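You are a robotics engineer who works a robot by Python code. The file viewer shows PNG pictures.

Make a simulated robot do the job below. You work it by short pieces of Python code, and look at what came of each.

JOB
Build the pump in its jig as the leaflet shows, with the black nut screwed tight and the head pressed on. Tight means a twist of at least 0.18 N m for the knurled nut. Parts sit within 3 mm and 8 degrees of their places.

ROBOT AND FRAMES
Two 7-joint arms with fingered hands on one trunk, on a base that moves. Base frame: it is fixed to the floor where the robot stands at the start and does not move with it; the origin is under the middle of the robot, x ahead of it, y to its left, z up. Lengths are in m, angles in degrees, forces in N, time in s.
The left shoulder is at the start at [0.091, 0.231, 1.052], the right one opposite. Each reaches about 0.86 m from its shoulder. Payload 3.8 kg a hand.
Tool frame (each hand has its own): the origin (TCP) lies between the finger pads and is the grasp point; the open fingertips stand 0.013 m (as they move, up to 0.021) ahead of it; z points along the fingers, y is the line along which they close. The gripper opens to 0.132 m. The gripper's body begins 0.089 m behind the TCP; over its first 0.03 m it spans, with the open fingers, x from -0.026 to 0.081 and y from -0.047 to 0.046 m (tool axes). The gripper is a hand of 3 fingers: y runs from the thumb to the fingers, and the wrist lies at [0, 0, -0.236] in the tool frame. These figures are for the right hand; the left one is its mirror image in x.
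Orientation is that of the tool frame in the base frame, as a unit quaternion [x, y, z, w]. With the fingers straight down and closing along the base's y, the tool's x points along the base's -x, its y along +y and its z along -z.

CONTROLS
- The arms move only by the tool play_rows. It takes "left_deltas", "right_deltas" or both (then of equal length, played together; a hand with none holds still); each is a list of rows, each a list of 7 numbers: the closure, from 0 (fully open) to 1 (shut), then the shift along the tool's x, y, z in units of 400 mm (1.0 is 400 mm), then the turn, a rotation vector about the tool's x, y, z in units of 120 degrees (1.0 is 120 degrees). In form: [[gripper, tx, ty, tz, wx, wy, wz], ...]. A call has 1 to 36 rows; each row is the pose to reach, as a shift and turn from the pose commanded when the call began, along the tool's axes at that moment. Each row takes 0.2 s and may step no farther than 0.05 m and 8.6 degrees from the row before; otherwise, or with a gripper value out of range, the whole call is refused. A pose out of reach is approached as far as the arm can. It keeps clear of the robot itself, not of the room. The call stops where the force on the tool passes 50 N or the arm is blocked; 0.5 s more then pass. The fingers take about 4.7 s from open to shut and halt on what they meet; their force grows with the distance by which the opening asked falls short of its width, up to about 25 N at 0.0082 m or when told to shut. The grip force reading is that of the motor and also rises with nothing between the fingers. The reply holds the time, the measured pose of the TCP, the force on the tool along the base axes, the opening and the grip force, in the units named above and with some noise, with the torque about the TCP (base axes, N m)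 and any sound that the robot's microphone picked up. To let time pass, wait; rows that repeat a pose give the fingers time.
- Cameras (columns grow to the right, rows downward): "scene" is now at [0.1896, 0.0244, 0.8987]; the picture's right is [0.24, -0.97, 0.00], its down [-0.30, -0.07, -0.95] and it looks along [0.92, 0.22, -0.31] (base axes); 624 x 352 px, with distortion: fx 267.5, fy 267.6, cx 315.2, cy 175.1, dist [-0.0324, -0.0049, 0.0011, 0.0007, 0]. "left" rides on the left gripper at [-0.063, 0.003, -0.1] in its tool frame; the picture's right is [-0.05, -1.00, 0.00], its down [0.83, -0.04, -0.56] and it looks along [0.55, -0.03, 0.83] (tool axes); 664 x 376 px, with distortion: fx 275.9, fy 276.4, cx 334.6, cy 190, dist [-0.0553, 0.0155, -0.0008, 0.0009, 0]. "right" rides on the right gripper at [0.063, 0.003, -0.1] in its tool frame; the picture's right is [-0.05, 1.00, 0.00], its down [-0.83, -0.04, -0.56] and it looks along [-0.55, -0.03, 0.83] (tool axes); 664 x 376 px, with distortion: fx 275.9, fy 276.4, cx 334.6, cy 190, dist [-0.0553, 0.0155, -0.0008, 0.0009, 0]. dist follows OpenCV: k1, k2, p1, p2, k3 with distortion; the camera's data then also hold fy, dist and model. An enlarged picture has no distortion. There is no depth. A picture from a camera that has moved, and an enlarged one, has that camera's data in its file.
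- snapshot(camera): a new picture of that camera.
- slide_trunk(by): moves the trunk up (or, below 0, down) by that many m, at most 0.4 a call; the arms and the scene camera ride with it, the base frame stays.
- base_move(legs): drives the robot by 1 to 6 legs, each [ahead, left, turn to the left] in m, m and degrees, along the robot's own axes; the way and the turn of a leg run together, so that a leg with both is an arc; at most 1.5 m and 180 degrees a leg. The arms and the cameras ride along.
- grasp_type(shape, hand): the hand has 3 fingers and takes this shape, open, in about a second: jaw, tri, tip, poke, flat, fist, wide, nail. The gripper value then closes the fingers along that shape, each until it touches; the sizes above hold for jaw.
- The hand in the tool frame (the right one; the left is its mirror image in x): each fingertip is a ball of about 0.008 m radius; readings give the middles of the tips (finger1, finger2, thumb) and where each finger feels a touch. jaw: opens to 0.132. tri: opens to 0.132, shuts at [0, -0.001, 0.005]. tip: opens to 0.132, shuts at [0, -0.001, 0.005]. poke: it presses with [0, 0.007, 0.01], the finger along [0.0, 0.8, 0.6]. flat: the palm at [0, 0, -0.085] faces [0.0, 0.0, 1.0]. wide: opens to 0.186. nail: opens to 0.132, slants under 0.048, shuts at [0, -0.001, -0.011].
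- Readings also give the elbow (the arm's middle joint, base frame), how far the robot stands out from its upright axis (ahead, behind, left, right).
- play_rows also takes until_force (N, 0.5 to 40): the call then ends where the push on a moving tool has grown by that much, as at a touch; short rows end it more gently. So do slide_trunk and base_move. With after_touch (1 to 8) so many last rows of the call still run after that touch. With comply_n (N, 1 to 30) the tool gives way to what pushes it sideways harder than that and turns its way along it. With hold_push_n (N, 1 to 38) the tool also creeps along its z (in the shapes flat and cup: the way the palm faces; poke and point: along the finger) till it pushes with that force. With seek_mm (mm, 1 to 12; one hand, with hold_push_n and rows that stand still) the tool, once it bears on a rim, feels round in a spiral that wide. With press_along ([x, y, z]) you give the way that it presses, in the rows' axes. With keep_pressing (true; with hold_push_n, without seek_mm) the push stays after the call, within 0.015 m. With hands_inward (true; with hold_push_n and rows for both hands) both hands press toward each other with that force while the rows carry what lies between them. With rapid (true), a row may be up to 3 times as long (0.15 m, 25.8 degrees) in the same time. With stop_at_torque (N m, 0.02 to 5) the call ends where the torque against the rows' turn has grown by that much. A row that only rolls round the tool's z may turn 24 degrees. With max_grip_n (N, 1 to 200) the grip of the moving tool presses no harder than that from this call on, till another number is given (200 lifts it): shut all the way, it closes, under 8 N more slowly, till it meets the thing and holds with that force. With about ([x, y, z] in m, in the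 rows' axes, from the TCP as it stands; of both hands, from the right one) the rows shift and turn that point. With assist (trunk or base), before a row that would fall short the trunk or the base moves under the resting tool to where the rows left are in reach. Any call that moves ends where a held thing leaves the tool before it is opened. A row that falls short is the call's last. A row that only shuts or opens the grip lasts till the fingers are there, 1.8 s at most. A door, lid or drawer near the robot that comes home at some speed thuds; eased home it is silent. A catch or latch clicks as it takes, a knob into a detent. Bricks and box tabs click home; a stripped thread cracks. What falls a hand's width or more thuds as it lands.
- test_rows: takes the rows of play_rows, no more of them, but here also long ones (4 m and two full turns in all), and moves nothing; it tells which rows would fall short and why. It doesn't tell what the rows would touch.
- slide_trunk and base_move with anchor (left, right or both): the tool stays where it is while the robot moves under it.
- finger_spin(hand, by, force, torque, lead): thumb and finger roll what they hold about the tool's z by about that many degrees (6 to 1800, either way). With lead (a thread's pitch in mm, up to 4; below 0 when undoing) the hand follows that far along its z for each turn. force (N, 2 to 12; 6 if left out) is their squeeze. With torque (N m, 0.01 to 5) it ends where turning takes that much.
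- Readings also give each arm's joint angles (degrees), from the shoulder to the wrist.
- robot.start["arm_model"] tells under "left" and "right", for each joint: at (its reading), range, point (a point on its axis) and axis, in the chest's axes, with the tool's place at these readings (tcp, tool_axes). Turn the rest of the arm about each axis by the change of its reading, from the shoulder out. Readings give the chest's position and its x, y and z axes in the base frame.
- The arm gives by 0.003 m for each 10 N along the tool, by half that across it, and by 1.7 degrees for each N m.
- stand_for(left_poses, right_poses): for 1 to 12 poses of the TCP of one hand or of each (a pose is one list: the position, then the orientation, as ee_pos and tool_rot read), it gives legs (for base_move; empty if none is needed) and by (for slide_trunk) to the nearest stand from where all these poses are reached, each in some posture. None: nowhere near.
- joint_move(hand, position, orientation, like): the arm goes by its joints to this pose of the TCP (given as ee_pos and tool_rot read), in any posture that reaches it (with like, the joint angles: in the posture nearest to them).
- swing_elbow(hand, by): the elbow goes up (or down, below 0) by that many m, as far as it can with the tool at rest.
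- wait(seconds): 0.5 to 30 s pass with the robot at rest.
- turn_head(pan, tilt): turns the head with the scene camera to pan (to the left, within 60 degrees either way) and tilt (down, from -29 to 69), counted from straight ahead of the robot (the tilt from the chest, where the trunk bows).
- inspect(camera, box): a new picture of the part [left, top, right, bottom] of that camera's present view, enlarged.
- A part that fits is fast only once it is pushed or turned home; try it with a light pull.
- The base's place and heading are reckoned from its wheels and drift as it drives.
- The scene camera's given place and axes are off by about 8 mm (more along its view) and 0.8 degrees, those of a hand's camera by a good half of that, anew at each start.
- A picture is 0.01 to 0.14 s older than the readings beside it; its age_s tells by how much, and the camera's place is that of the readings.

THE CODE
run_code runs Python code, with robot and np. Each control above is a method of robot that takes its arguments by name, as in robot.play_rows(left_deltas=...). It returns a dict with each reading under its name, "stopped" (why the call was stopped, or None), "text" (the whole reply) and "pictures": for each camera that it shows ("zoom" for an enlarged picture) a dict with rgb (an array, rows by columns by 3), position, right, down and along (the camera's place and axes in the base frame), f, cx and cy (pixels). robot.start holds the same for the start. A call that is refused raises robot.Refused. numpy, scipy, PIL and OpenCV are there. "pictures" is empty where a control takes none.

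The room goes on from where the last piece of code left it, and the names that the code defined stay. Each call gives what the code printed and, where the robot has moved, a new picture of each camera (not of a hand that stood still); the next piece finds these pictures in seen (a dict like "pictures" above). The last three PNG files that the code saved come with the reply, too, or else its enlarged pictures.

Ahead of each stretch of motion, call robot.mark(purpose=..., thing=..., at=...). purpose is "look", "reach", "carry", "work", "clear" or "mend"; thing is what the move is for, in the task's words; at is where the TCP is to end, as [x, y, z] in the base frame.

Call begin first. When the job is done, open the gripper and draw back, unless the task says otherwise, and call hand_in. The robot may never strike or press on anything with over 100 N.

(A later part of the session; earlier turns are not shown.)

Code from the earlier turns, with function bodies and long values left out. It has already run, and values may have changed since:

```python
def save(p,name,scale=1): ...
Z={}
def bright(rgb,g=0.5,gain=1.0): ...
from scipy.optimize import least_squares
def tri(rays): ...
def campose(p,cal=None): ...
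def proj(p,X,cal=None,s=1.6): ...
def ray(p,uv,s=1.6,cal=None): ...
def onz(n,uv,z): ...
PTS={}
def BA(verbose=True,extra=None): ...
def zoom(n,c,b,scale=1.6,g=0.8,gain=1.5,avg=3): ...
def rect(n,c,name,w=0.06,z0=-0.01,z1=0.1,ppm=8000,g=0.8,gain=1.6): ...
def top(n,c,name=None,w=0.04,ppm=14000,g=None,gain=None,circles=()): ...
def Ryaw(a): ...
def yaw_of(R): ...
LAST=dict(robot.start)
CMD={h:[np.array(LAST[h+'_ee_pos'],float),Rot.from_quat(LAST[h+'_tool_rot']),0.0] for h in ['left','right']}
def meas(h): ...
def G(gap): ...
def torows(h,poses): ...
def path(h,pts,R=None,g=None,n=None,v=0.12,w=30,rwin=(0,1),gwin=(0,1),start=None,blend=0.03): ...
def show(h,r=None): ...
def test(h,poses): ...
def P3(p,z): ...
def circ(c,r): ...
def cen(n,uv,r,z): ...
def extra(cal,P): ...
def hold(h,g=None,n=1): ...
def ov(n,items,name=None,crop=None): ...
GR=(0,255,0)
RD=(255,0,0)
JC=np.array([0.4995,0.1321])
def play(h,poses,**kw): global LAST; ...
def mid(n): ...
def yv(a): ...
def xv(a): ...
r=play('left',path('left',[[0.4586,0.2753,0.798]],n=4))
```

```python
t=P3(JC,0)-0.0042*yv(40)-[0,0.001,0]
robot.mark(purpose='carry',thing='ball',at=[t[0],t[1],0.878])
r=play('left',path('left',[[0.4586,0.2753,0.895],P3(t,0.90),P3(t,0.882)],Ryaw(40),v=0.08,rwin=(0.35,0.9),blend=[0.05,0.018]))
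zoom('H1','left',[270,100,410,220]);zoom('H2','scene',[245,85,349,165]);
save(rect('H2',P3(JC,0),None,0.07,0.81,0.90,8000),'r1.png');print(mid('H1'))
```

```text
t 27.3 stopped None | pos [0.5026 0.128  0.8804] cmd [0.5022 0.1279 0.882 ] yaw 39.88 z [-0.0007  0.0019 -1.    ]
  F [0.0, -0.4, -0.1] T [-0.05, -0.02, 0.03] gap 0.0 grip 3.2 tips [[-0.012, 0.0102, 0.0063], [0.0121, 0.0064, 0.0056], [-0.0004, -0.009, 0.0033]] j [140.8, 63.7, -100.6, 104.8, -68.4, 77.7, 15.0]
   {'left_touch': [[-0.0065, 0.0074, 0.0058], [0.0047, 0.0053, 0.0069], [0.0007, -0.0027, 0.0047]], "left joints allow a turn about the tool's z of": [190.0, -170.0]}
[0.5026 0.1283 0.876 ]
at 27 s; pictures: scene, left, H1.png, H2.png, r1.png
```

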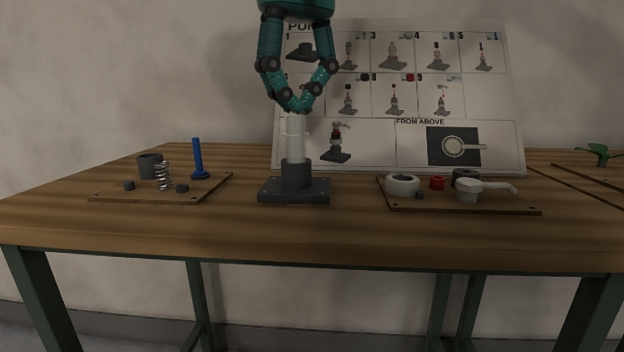

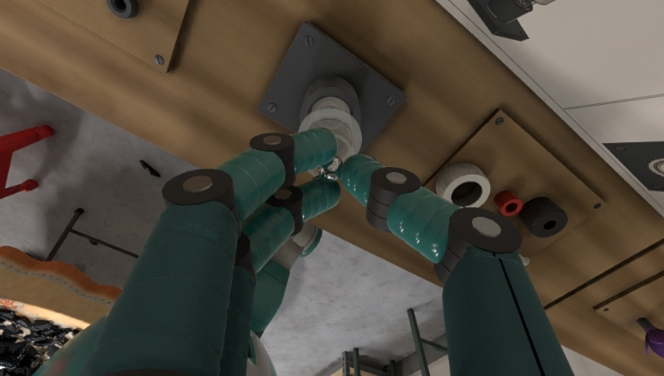

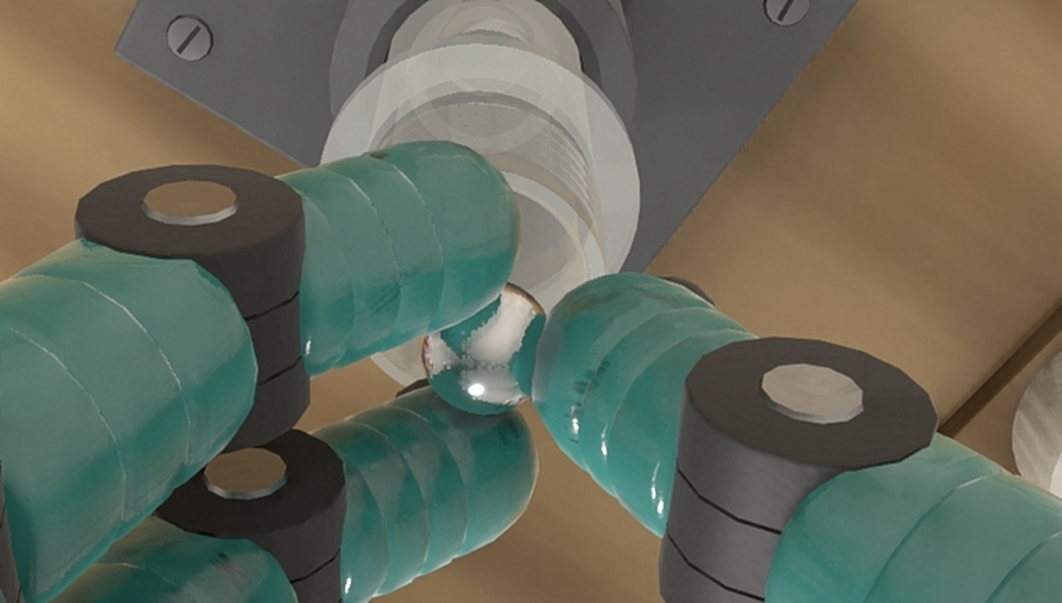

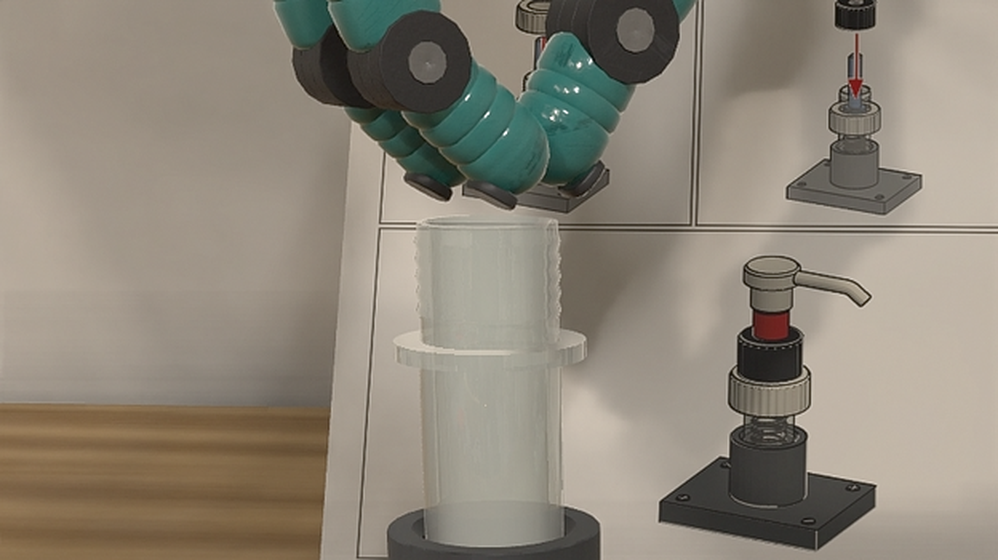

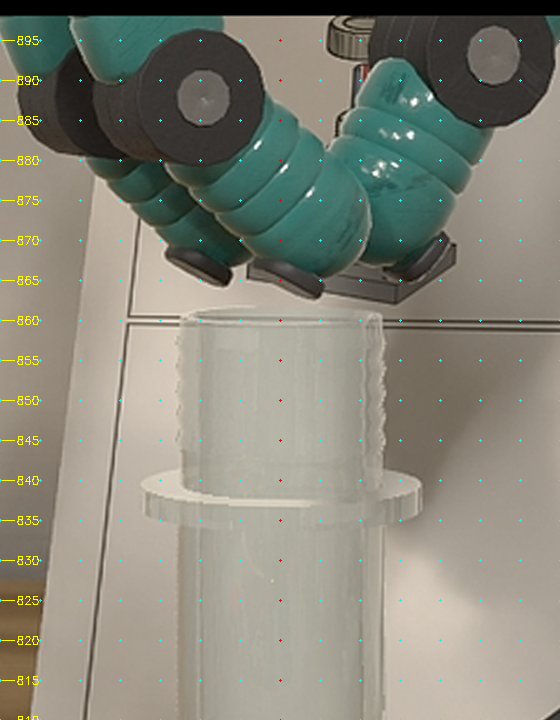

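```python
bp=onz('H1',(486,349),0.8735);print(bp,JC)
ov('H1',[(P3(JC,0.8607),0.0123,GR),(P3(JC,0.8607),0.0105,GR),(P3(JC,0.839),0.0175,GR),(P3(bp,0.8607),0.006,RD)],'o1.png')
if np.linalg.norm(bp[:2]-JC)<0.0018:
    robot.mark(purpose='clear',thing='ball',at=list(map(float,CMD['left'][0])))
    r=play('left',hold('left',G(0.014)))
    zoom('I1','left',[270,70,410,190]);zoom('I2','scene',[245,105,349,185]);
```

```text
[0.5007 0.1307 0.8735] [0.4995 0.1321]
at 27 s; pictures: o1.png
```

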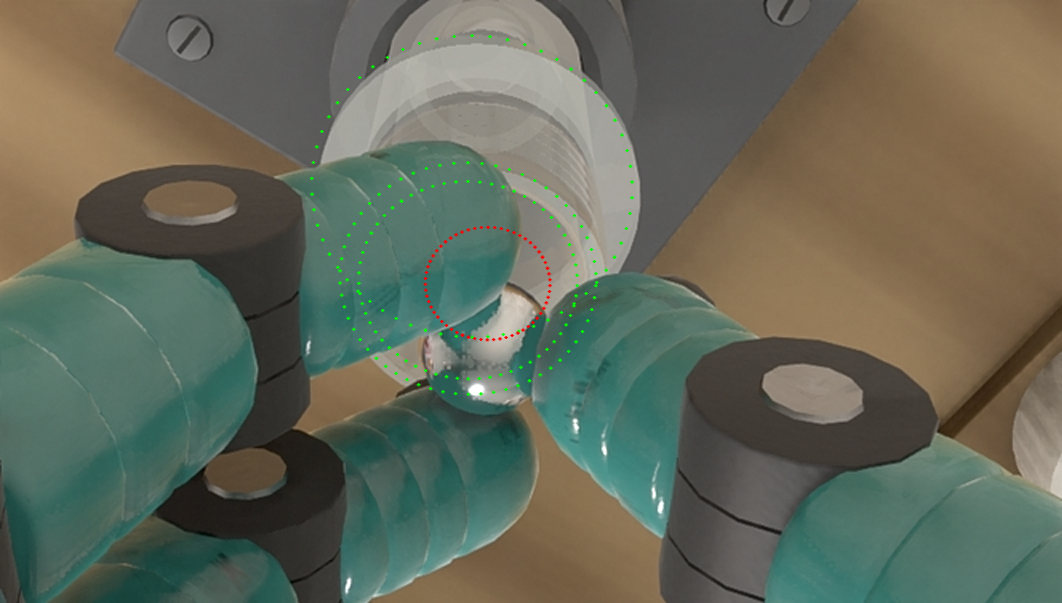

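```python
robot.mark(purpose='clear',thing='ball',at=list(map(float,CMD['left'][0])))
r=play('left',hold('left',G(0.016)))
zoom('I1','left',[270,70,410,190]);zoom('I2','scene',[245,105,349,185]);
```

```text
t 28.5 stopped None | pos [0.5025 0.128  0.8807] cmd [0.5022 0.1279 0.882 ] yaw 39.99 z [-0.0019 -0.0007 -1.    ]
  F [0.7, 0.5, 1.2] T [0.03, -0.01, 0.02] gap 0.0164 grip 0.2 tips [[-0.0112, 0.0153, 0.0052], [0.0119, 0.0168, 0.0051], [0.0001, -0.0164, 0.0038]] j [140.8, 63.8, -100.6, 104.8, -68.4, 77.7, 15.0]
   {'left_mean force': [-0.07, -0.16, -0.18], 'right_mean force': [0.03, 0.08, -0.12], "left joints allow a turn about the tool's z of": [190.0, -170.0]}
at 29 s; pictures: scene, left, I1.png, I2.png
```

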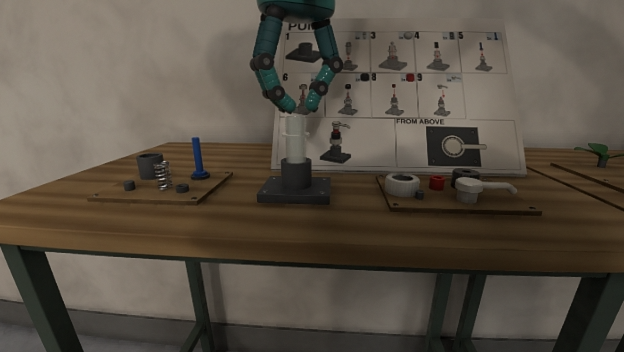

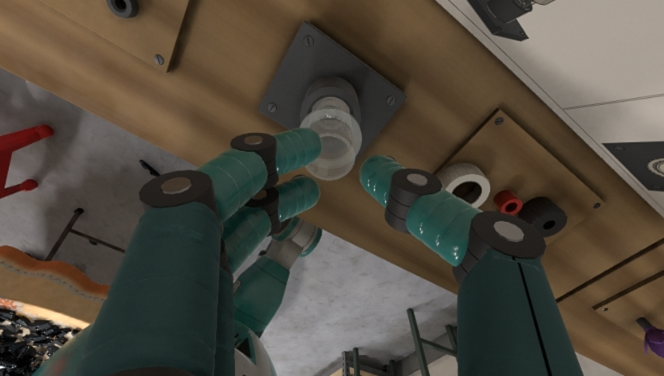

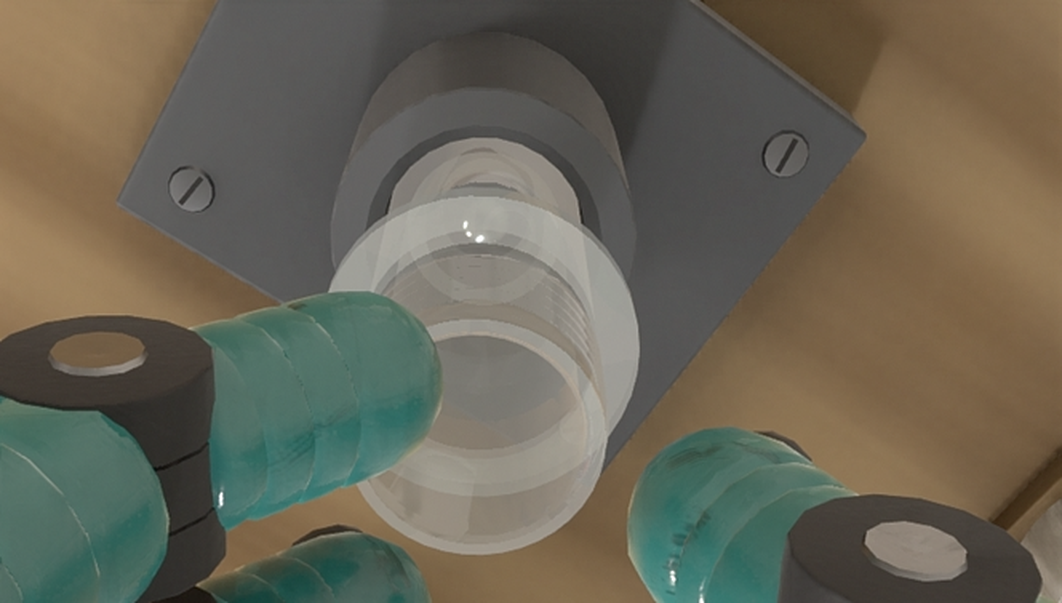

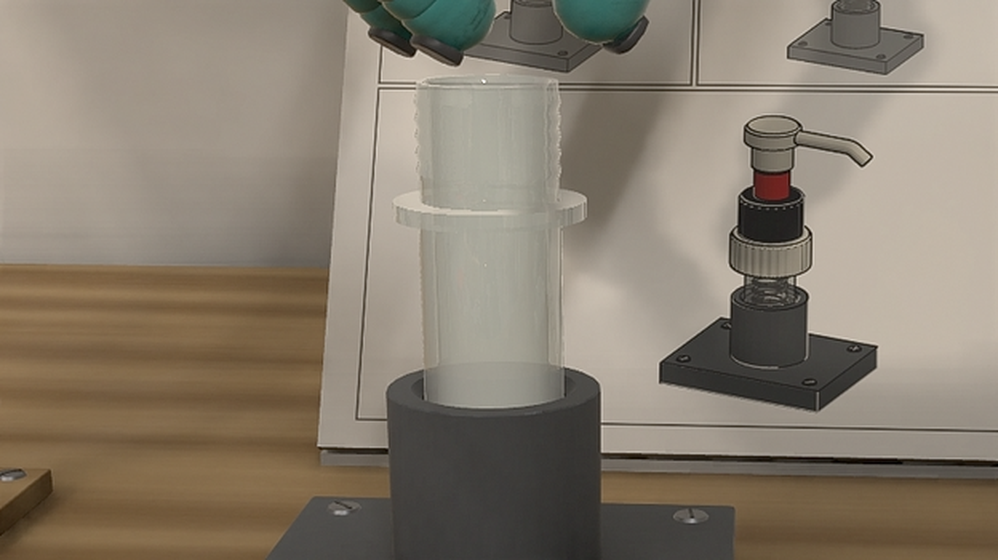

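```python
print('ball in body',[onz('I1',(484,222),z) for z in (0.787,0.79,0.793)])
print('rim',onz('I1',cen('I1',(478,436.5),0.0123,0.8607),0.8607),'flange',onz('I1',cen('I1',(479.5,345),0.0175,0.839),0.839))
sp=onz('E3',cen('E3',(278,193),0.0093,0.7993),0.7993);print('spring',sp,PTS['spring'])
ps=onz('E3',(819,377),0.826);print('piston',ps,PTS['pist'])
t=(sp+PTS['spring'])/2-0.0018*yv(40)-[0.0003,0.0007,0]
robot.mark(purpose='reach',thing='spring',at=[t[0],t[1],0.798])
c=CMD['left'][0]
r=play('left',path('left',[P3(c,0.893),P3(t,0.875),P3(t,0.824)],None,G(0.03),v=0.11,blend=[0.02,0.035]))
zoom('J1','left',[270,90,410,210]);zoom('J2','scene',[115,125,225,205]);
print(mid('J1'))
ov('J1',[(P3(mid('J1')+0.0016*yv(40),0.7993),0.0093,GR)],'o1.png');
```

```text
ball in body [array([0.4979, 0.1296, 0.787 ]), array([0.4987, 0.1302, 0.79  ]), array([0.4994, 0.1309, 0.793 ])]
rim [0.4994 0.1308 0.8607] flange [0.4993 0.1308 0.839 ]
spring [0.4619 0.309  0.7993] [0.4609 0.3095 0.7993]
piston [0.514  0.2899 0.826 ] [0.5118 0.2899 0.826 ]
t 31.2 stopped None | pos [0.4627 0.3063 0.8226] cmd [0.4623 0.3072 0.824 ] yaw 39.99 z [-0.0019 -0.0007 -1.    ]
  F [0.4, 0.0, 0.2] T [0.01, 0.0, -0.01] gap 0.0285 grip 0.0 tips [[-0.0124, 0.0229, 0.0063], [0.0116, 0.0231, 0.0052], [-0.001, -0.0239, 0.0037]] j [134.0, 92.4, -107.3, 117.3, -78.2, 74.3, -1.7]
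   {"left joints allow a turn about the tool's z of": [170.0, -170.0]}
[0.4634 0.3083 0.8189]
at 31 s; pictures: scene, left, J1.png, J2.png, o1.png
```

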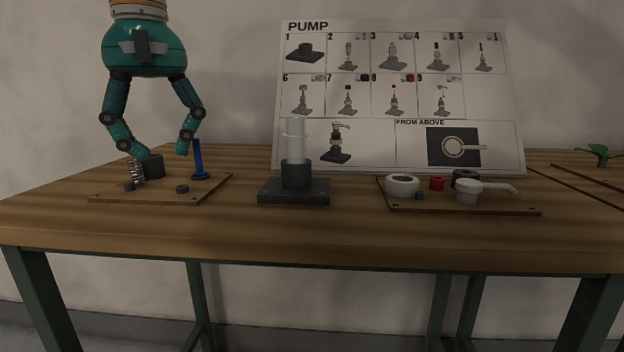

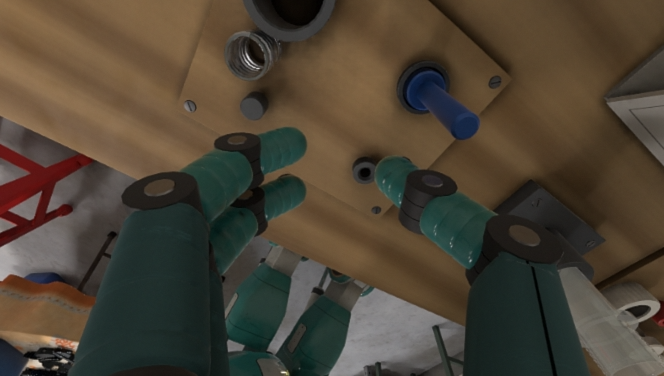

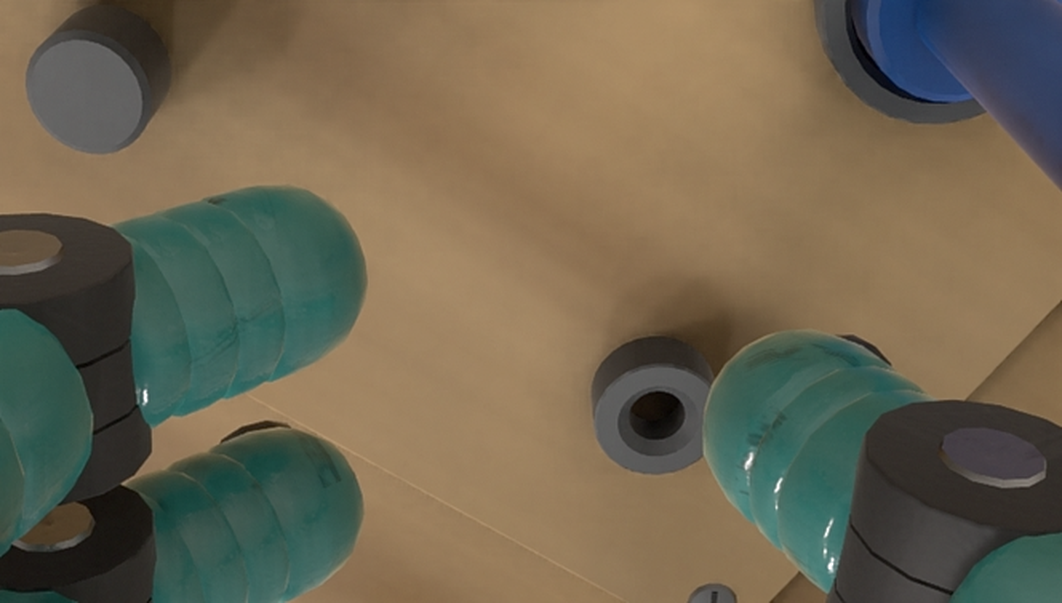

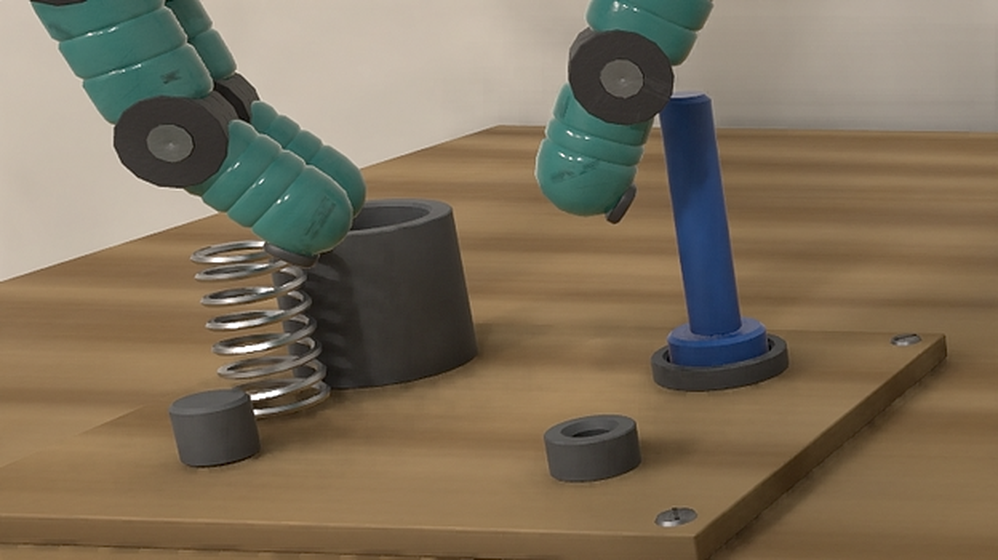

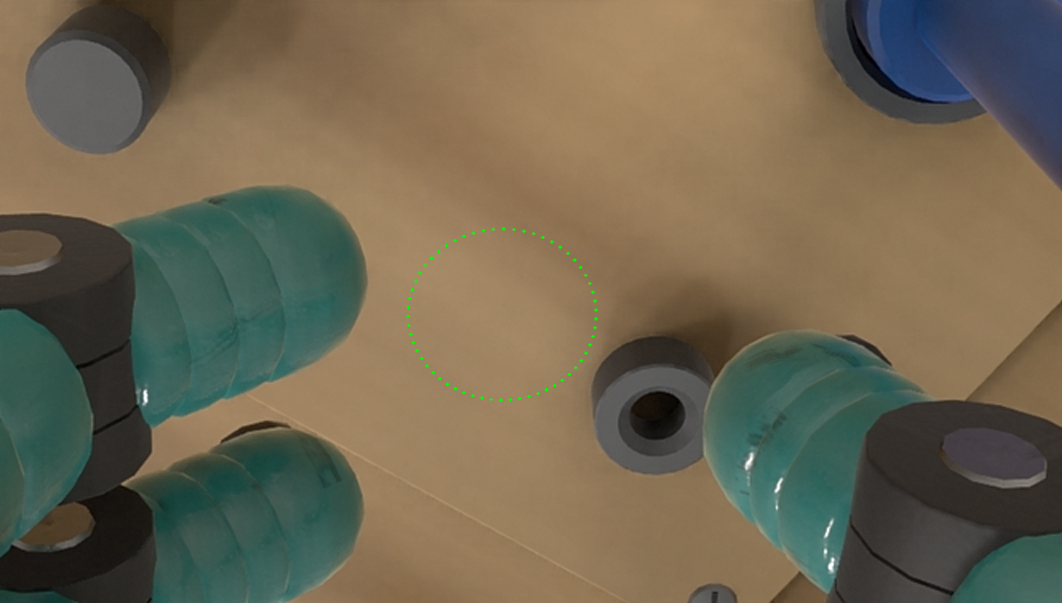

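```python
zoom('K1','left',[175,0,345,130]);zoom('K2','scene',[90,140,194,200]);zoom('K3','right',[570,80,664,160]);
for k in ['lNL','pegL']: print(k,proj(Z['K1'],PTS[k]),proj(Z['K2'],PTS[k]),proj(Z['K3'],PTS[k]))
print(LAST['text'])
```

```text
lNL [222.8872 492.3841] [ 56.932  518.2371] [805.8794  31.2581]
pegL [505.9254 509.3912] [381.2315 394.3719] [637.269  194.6332]
t: 31.2
left_ee_pos: [0.4627, 0.3063, 0.8226]
left_tool_rot: [-0.342, 0.94, 0.0, -0.001]
left_contact_force: [0.4, 0.0, 0.2]
left_ft_torque: [0.01, 0.0, -0.01]
left_finger_gap: 0.0285
left_grasp_force: 0.0
left_shape: jaw
left_fingertips: [[-0.0124, 0.0229, 0.0063], [0.0116, 0.0231, 0.0052], [-0.001, -0.0239, 0.0037]]
left_joint angles: [134.0, 92.4, -107.3, 117.3, -78.2, 74.3, -1.7]
left_elbow: [0.2482, 0.5054, 1.1336]
right_ee_pos: [0.3628, -0.0839, 1.0822]
right_tool_rot: [0.001, 1.0, 0.0, 0.001]
right_contact_force: [-0.4, 0.3, 0.3]
right_ft_torque: [-0.02, -0.02, -0.03]
right_finger_gap: 0.1319
right_grasp_force: 0.1
right_shape: jaw
right_fingertips: [[0.0128, 0.0747, 0.0047], [-0.0114, 0.0738, 0.0051], [0.0001, -0.0747, 0.0038]]
right_joint angles: [137.1, 55.8, -50.0, 108.4, 125.2, -115.2, 6.7]
right_elbow: [0.371, -0.3453, 1.1754]
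left joints allow a turn about the tool's z of: [170.0, -170.0]
trunk travel left (down, up): [-0.331, 0.15]
robot x, y, heading: [-0.0016, 0.0018, -0.1]
stands out: [0.534, 0.282, 0.581, 0.417]
chest position: [0.0497, -0.0001, 1.0305]
chest axes: [[0.8618, 0.0, -0.5073], [0.0, 1.0, 0.0], [0.5073, 0.0, 0.8618]]
head pan, tilt: [13.7, 17.9]
at 31 s; pictures: K1.png, K2.png, K3.png
```

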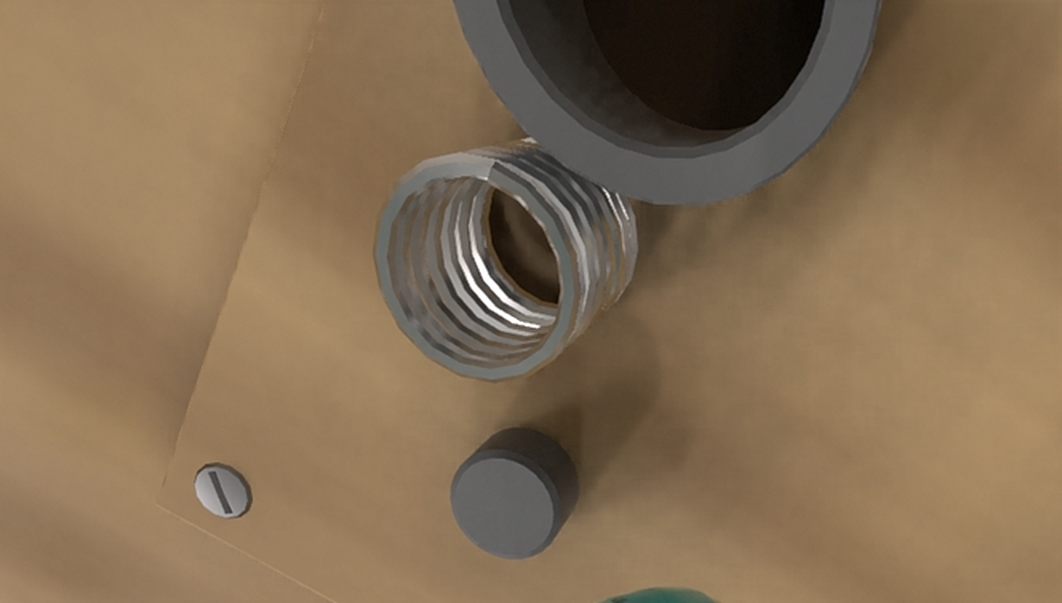

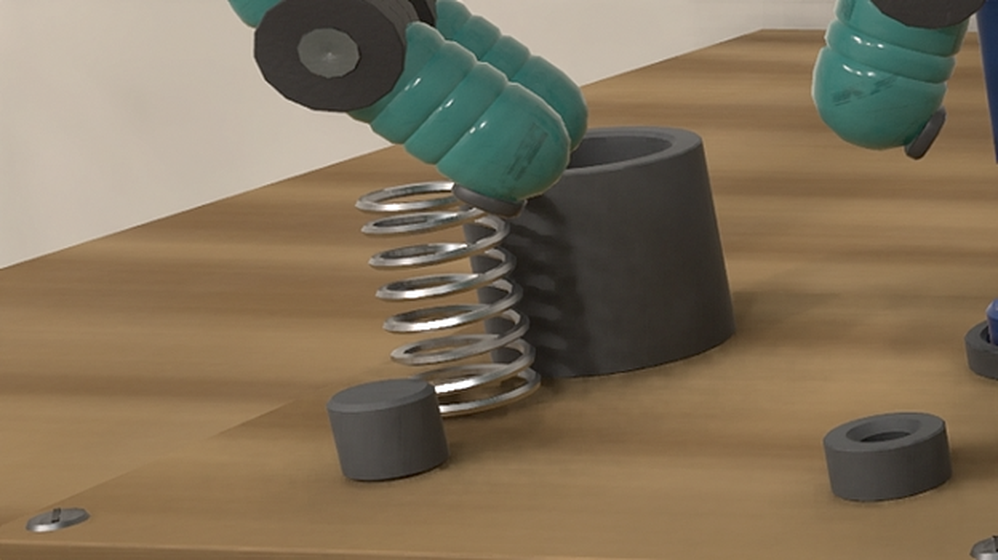

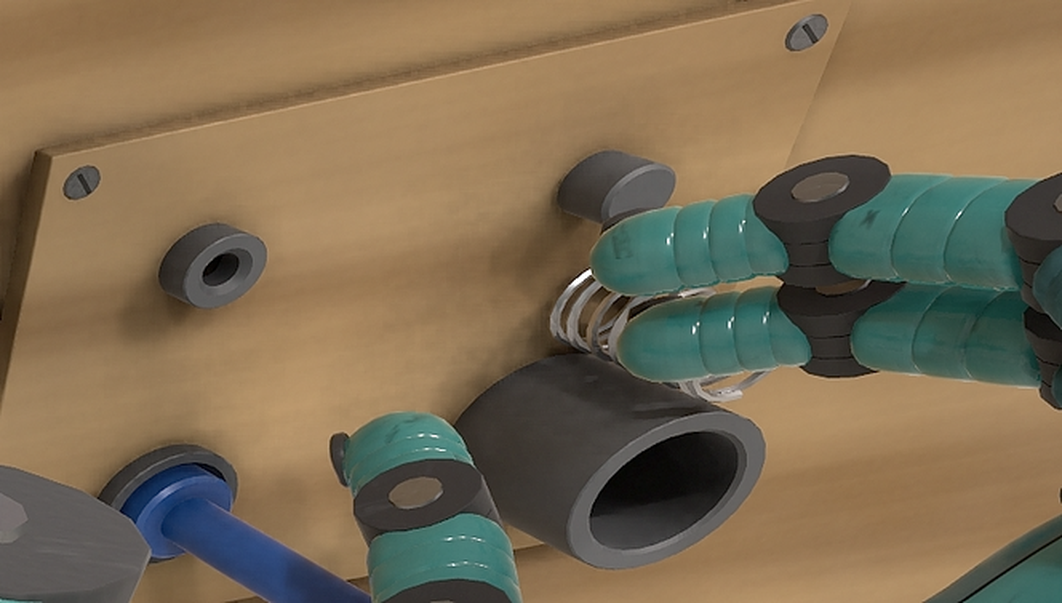

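```python
sp=onz('K1',cen('K1',(476,266.5),0.0093,0.7993),0.7993);print('spring',sp)
def fitc(n,pts,z):
    Q=np.array([onz(n,u,z)[:2] for u in pts]); s=least_squares(lambda x:np.linalg.norm(Q-x[:2],axis=1)-x[2],[*Q.mean(0),0.01],x_scale=0.001); return s.x,np.abs(s.fun).max()
hc=fitc('K1',[(455,0),(500,95),(600,183),(690,205),(790,172),(860,80),(880,0)],0.7987);print('holder',hc)
d=hc[0][:2]-sp[:2];print(np.linalg.norm(d),np.degrees(np.arctan2(d[1],d[0])))
a=top('K1',sp,None,0.1,6000,circles=[0.0093]);b_=rect('K2',sp,None,0.06,0.755,0.815,10000)
save(np.hstack([a[:600],b_[:600]]),'t.png')
```

```text
spring [0.4697 0.3659 0.7993]
holder (array([0.5001, 0.3675, 0.018 ]), np.float64(0.0001619314765817642))
0.030403896572998534 3.002620886801631
at 31 s; pictures: t.png
```

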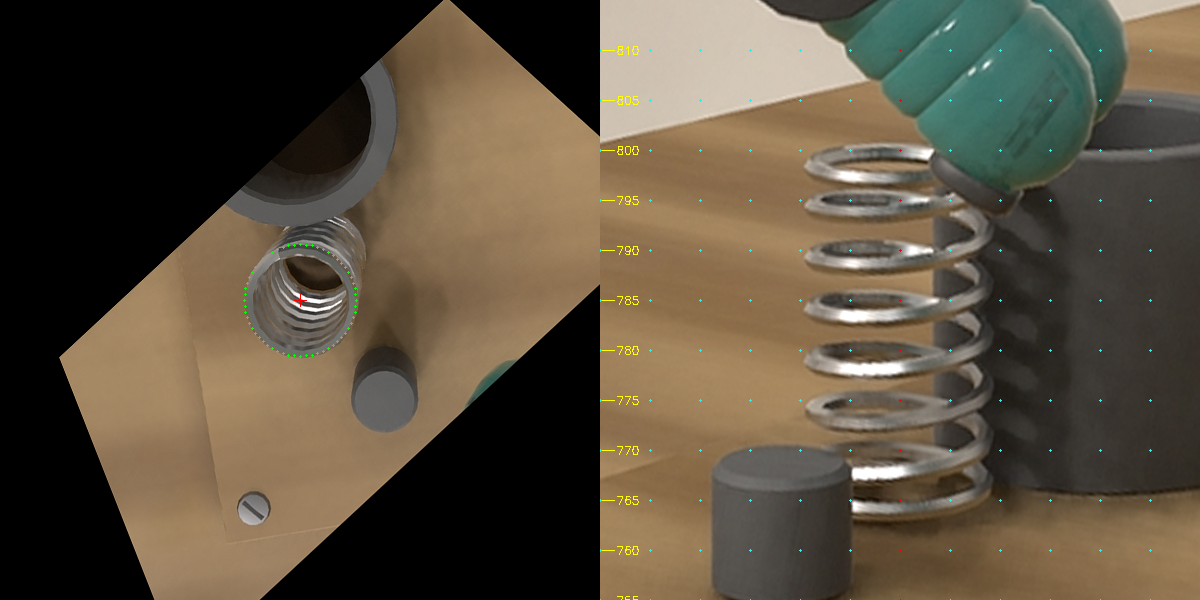

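```python
t=sp-0.0018*yv(26)-[0.0009,0.0009,0]
robot.mark(purpose='reach',thing='spring',at=[t[0],t[1],0.799])
c=CMD['left'][0]
r=play('left',path('left',[P3((c+t)/2,0.835),P3(t,0.829),P3(t,0.821)],Ryaw(26),G(0.026),n=7,blend=[0.02,0.008]))
zoom('L1','left',[270,70,410,210]);zoom('L2','scene',[85,125,195,205]);
print(mid('L1'))
ov('L1',[(P3(mid('L1')+0.0018*yv(26),0.7993),0.0093,GR)],'o1.png');
```

```text
t 32.9 stopped None | pos [0.4699 0.3636 0.8194] cmd [0.4696 0.3634 0.821 ] yaw 26.24 z [ 0.0009 -0.0039 -1.    ]
  F [-0.2, -0.1, 0.5] T [-0.03, 0.02, 0.0] gap 0.0256 grip 0.1 tips [[-0.0119, 0.0211, 0.0058], [0.0114, 0.0212, 0.005], [-0.0001, -0.0217, 0.0039]] j [130.9, 98.1, -106.2, 112.3, -78.1, 75.3, -26.1]
   {"left joints allow a turn about the tool's z of": [140.0, -200.0]}
[0.4675 0.3644 0.8159]
at 33 s; pictures: scene, left, L1.png, L2.png, o1.png
```

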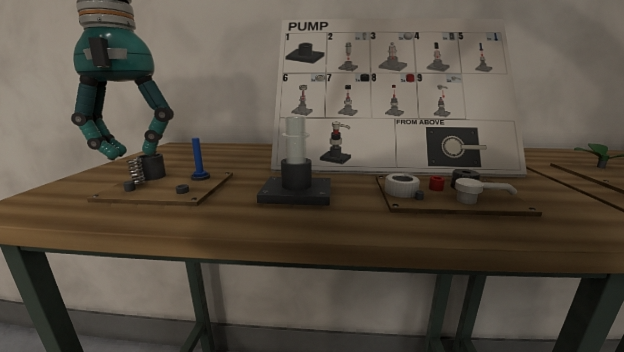

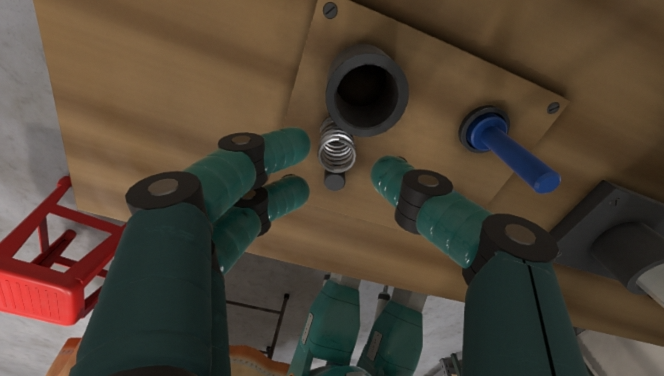

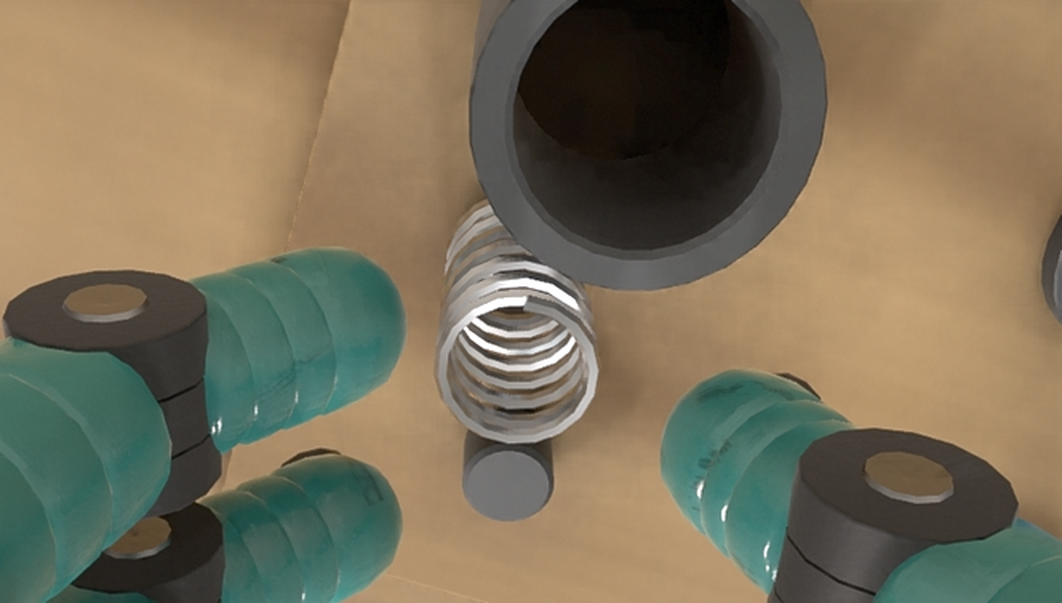

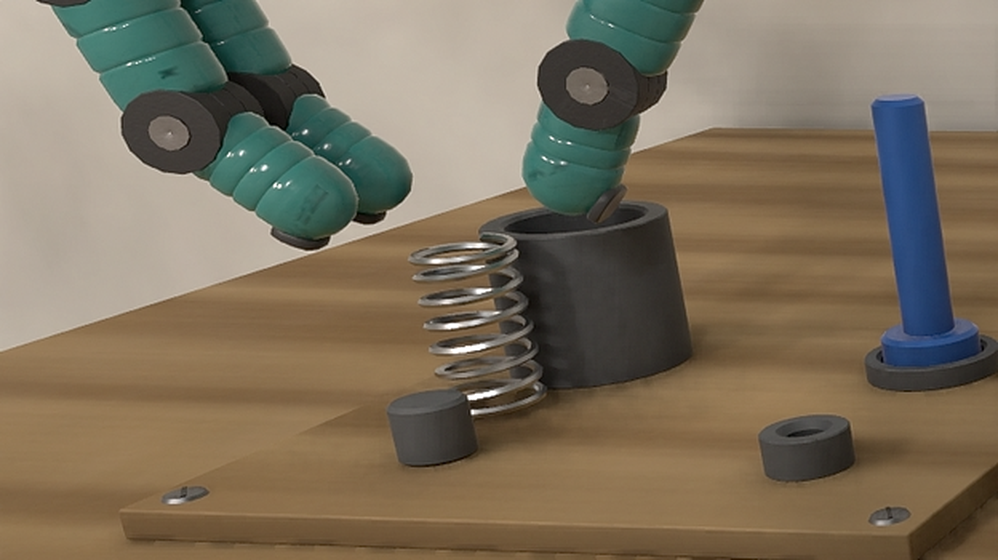

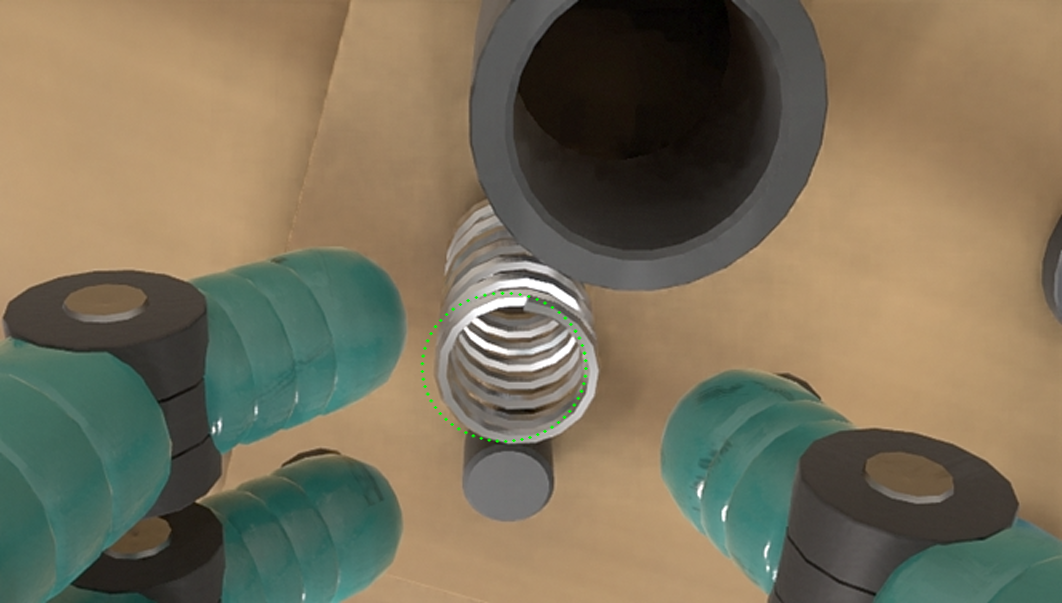

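```python
t=CMD['left'][0]-0.0014*yv(26)-0.0002*xv(26)
r=play('left',path('left',[P3(t,0.813),P3(t,0.799)],None,G(0.022),n=5,blend=0.004),until_force=3)
if not r['stopped']:
    r=play('left',hold('left',1.0),max_grip_n=5)
zoom('M1','left',[270,90,410,220]);zoom('M2','scene',[85,125,195,205]);
```

```text
t 34.4 stopped None | pos [0.4697 0.3629 0.7974] cmd [0.47   0.3621 0.799 ] yaw 26.24 z [ 0.0009 -0.0039 -1.    ]
  F [-0.3, 0.0, 0.0] T [0.02, 0.02, -0.02] gap 0.0223 grip 0.0 tips [[-0.0123, 0.0194, 0.0056], [0.0117, 0.0189, 0.0056], [0.0, -0.0197, 0.004]] j [132.2, 96.6, -111.6, 112.3, -79.3, 71.1, -25.6]
   {"left joints allow a turn about the tool's z of": [140.0, -190.0]}
t 35.6 stopped None | pos [0.4697 0.363  0.7974] cmd [0.47   0.3621 0.799 ] yaw 26.24 z [ 0.0009 -0.0039 -1.    ]
  F [-0.7, -0.1, 0.3] T [0.0, 0.04, 0.01] gap 0.0099 grip 3.3 tips [[-0.0122, 0.0134, 0.0058], [0.0124, 0.0136, 0.005], [-0.0007, -0.0141, 0.0044]] j [132.2, 96.7, -111.6, 112.3, -79.3, 71.1, -25.6]
   {'left_mean force': [0.13, 0.15, 0.41], 'left_touch': [[-0.0062, 0.0083, 0.0062], [0.0076, 0.0086, 0.0054], [0.0013, -0.0071, 0.0043]], 'right_mean force': [0.09, -0.03, -0.01], "left joints allow a turn about the tool's z of": [140.0, -190.0]}
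at 36 s; pictures: scene, left, M1.png, M2.png
```

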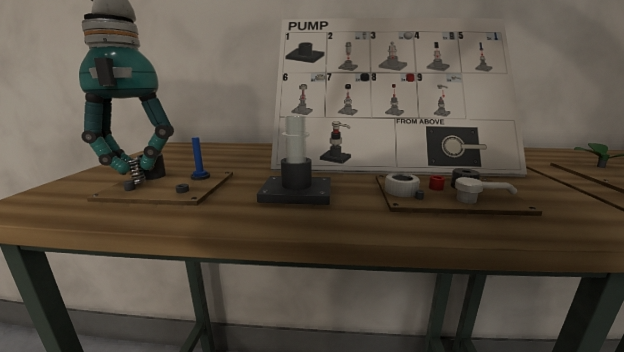

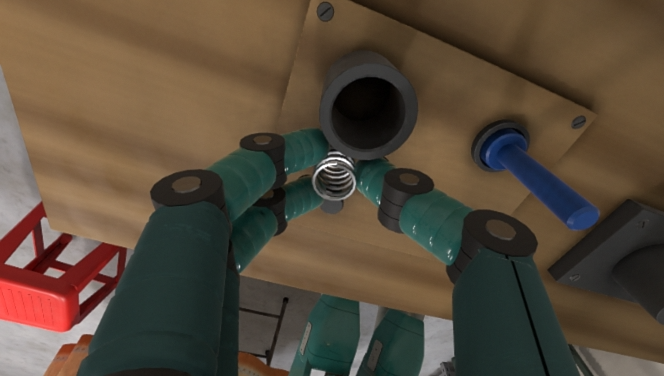

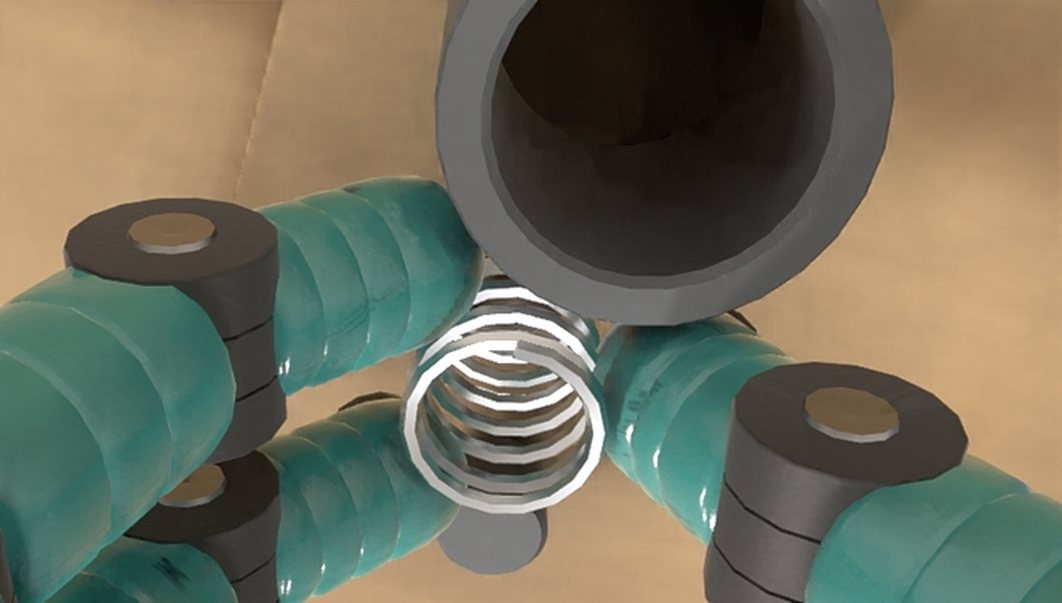

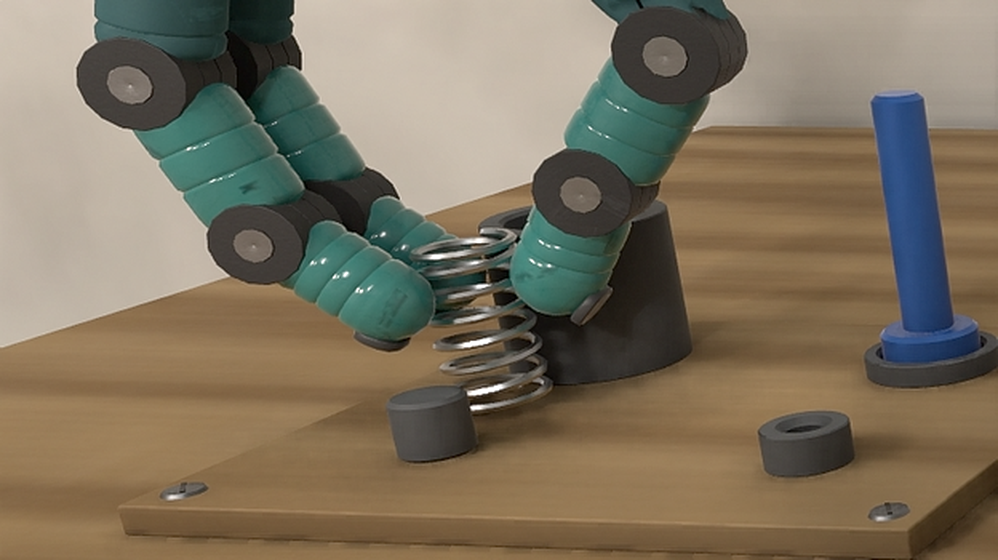

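```python
BC=np.array([0.4994,0.1314,0])
t=BC-0.0018*yv(20)-[0.0003,0.0009,0]
robot.mark(purpose='carry',thing='spring',at=[t[0],t[1],0.879])
c=CMD['left'][0]
r=play('left',path('left',[P3(c,0.915),P3(t,0.92),P3(t,0.901)],Ryaw(20),v=0.10,rwin=(0.3,0.9),blend=[0.065,0.018]))
zoom('N1','left',[270,90,410,220]);zoom('N2','scene',[245,65,349,145]);
save(rect('N2',P3(JC,0),None,0.06,0.83,0.91,9000),'r1.png');print(mid('N1'))
```

```text
t 39.5 stopped None | pos [0.499  0.1281 0.9017] cmd [0.4997 0.1288 0.901 ] yaw 19.92 z [ 0.  0. -1.]
  F [0.7, 0.9, -0.1] T [0.01, -0.05, -0.01] gap 0.0102 grip 3.7 tips [[-0.0121, 0.0128, 0.0042], [0.0124, 0.0136, 0.005], [-0.0007, -0.0141, 0.0044]] j [142.9, 64.4, -100.1, 104.5, -66.6, 79.7, -5.5]
   {'left_touch': [[-0.0052, 0.0085, 0.0052], [0.0068, 0.0096, 0.0055], [0.001, -0.0065, 0.0042]], "left joints allow a turn about the tool's z of": [170.0, -190.0]}
[0.5    0.1304 0.8974]
at 39 s; pictures: scene, left, N1.png, N2.png, r1.png
```

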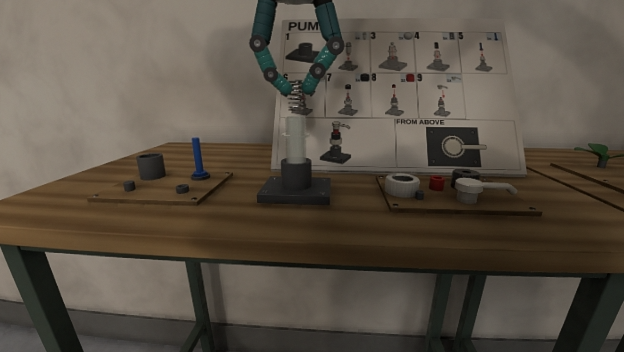

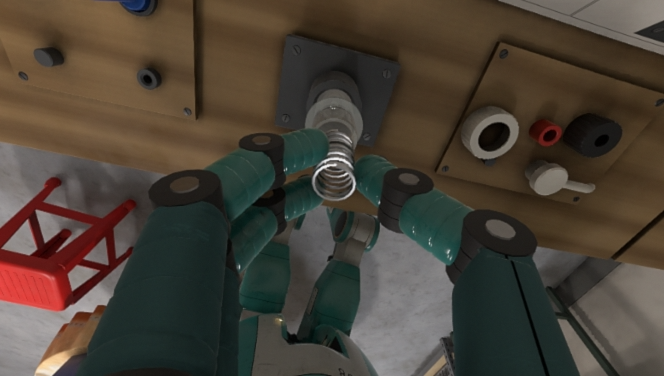

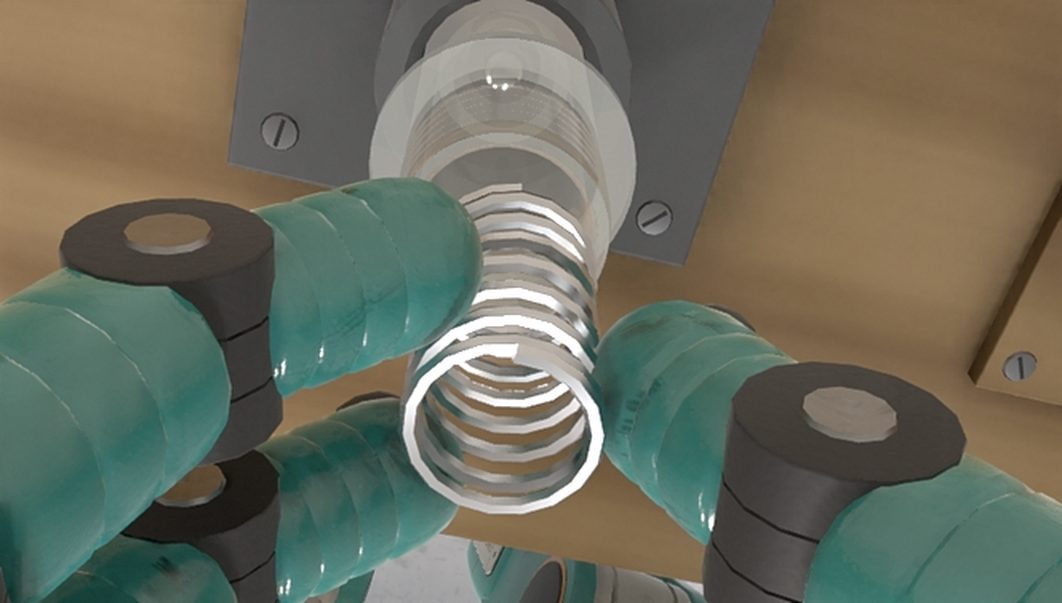

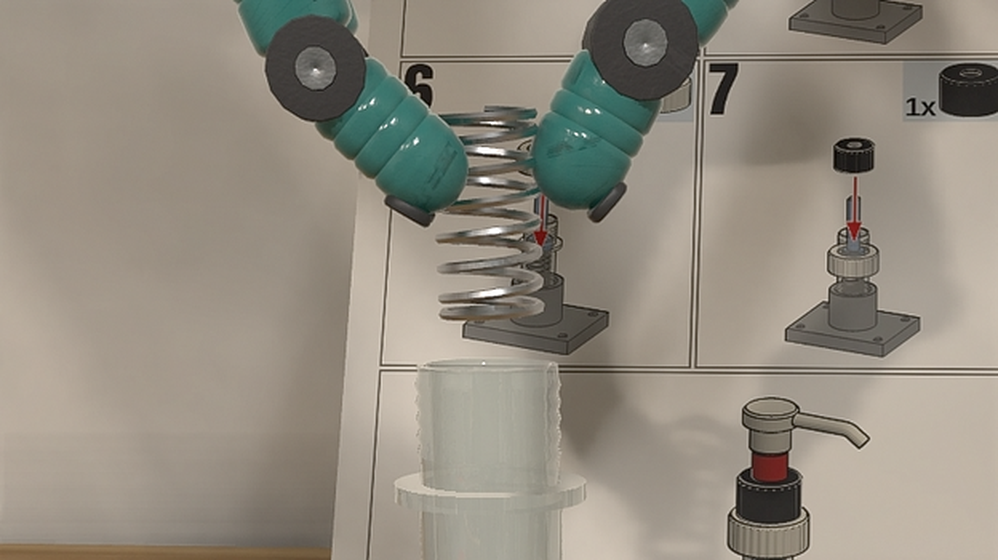

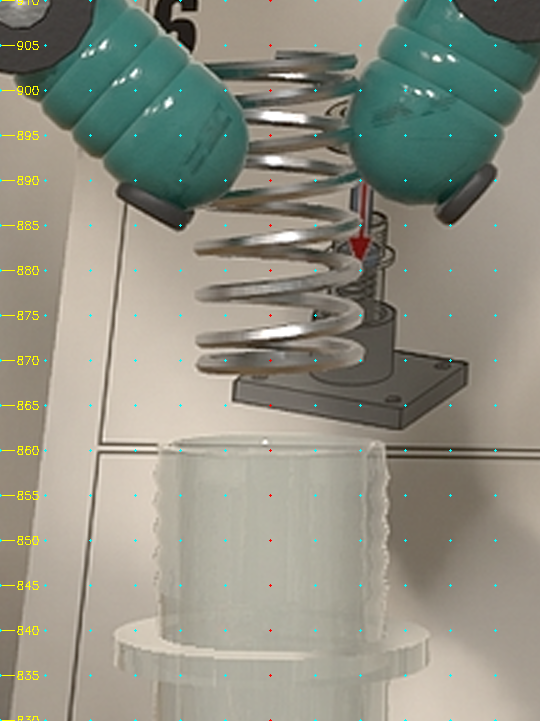

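```python
fl=fitc('N1',[(370,160),(385,105),(440,52),(500,37),(570,55),(620,105),(636,170)],0.839);print('flange',fl)
sb_=onz('N1',(512,185),0.8695); print('spring bottom centre',sb_-0.0093*xv(20))
st=onz('N1',cen('N1',(503,428),0.0093,0.903),0.903);print('spring top',st)
print('rim',onz('N1',(505,132),0.8607)-0.0123*xv(20))
ov('N1',[(P3(fl[0],0.8607),0.0123,GR),(P3(fl[0],0.8607),0.0106,GR),(P3(fl[0],0.8695),0.0093,RD),(P3(fl[0],0.903),0.0093,RD)],'o1.png');
```

```text
flange (array([0.4985, 0.1317, 0.0177]), np.float64(3.2342327939201276e-05))
spring bottom centre [0.4993 0.1313 0.8695]
spring top [0.4976 0.1312 0.903 ]
rim [0.4989 0.1322 0.8607]
at 39 s; pictures: o1.png
```

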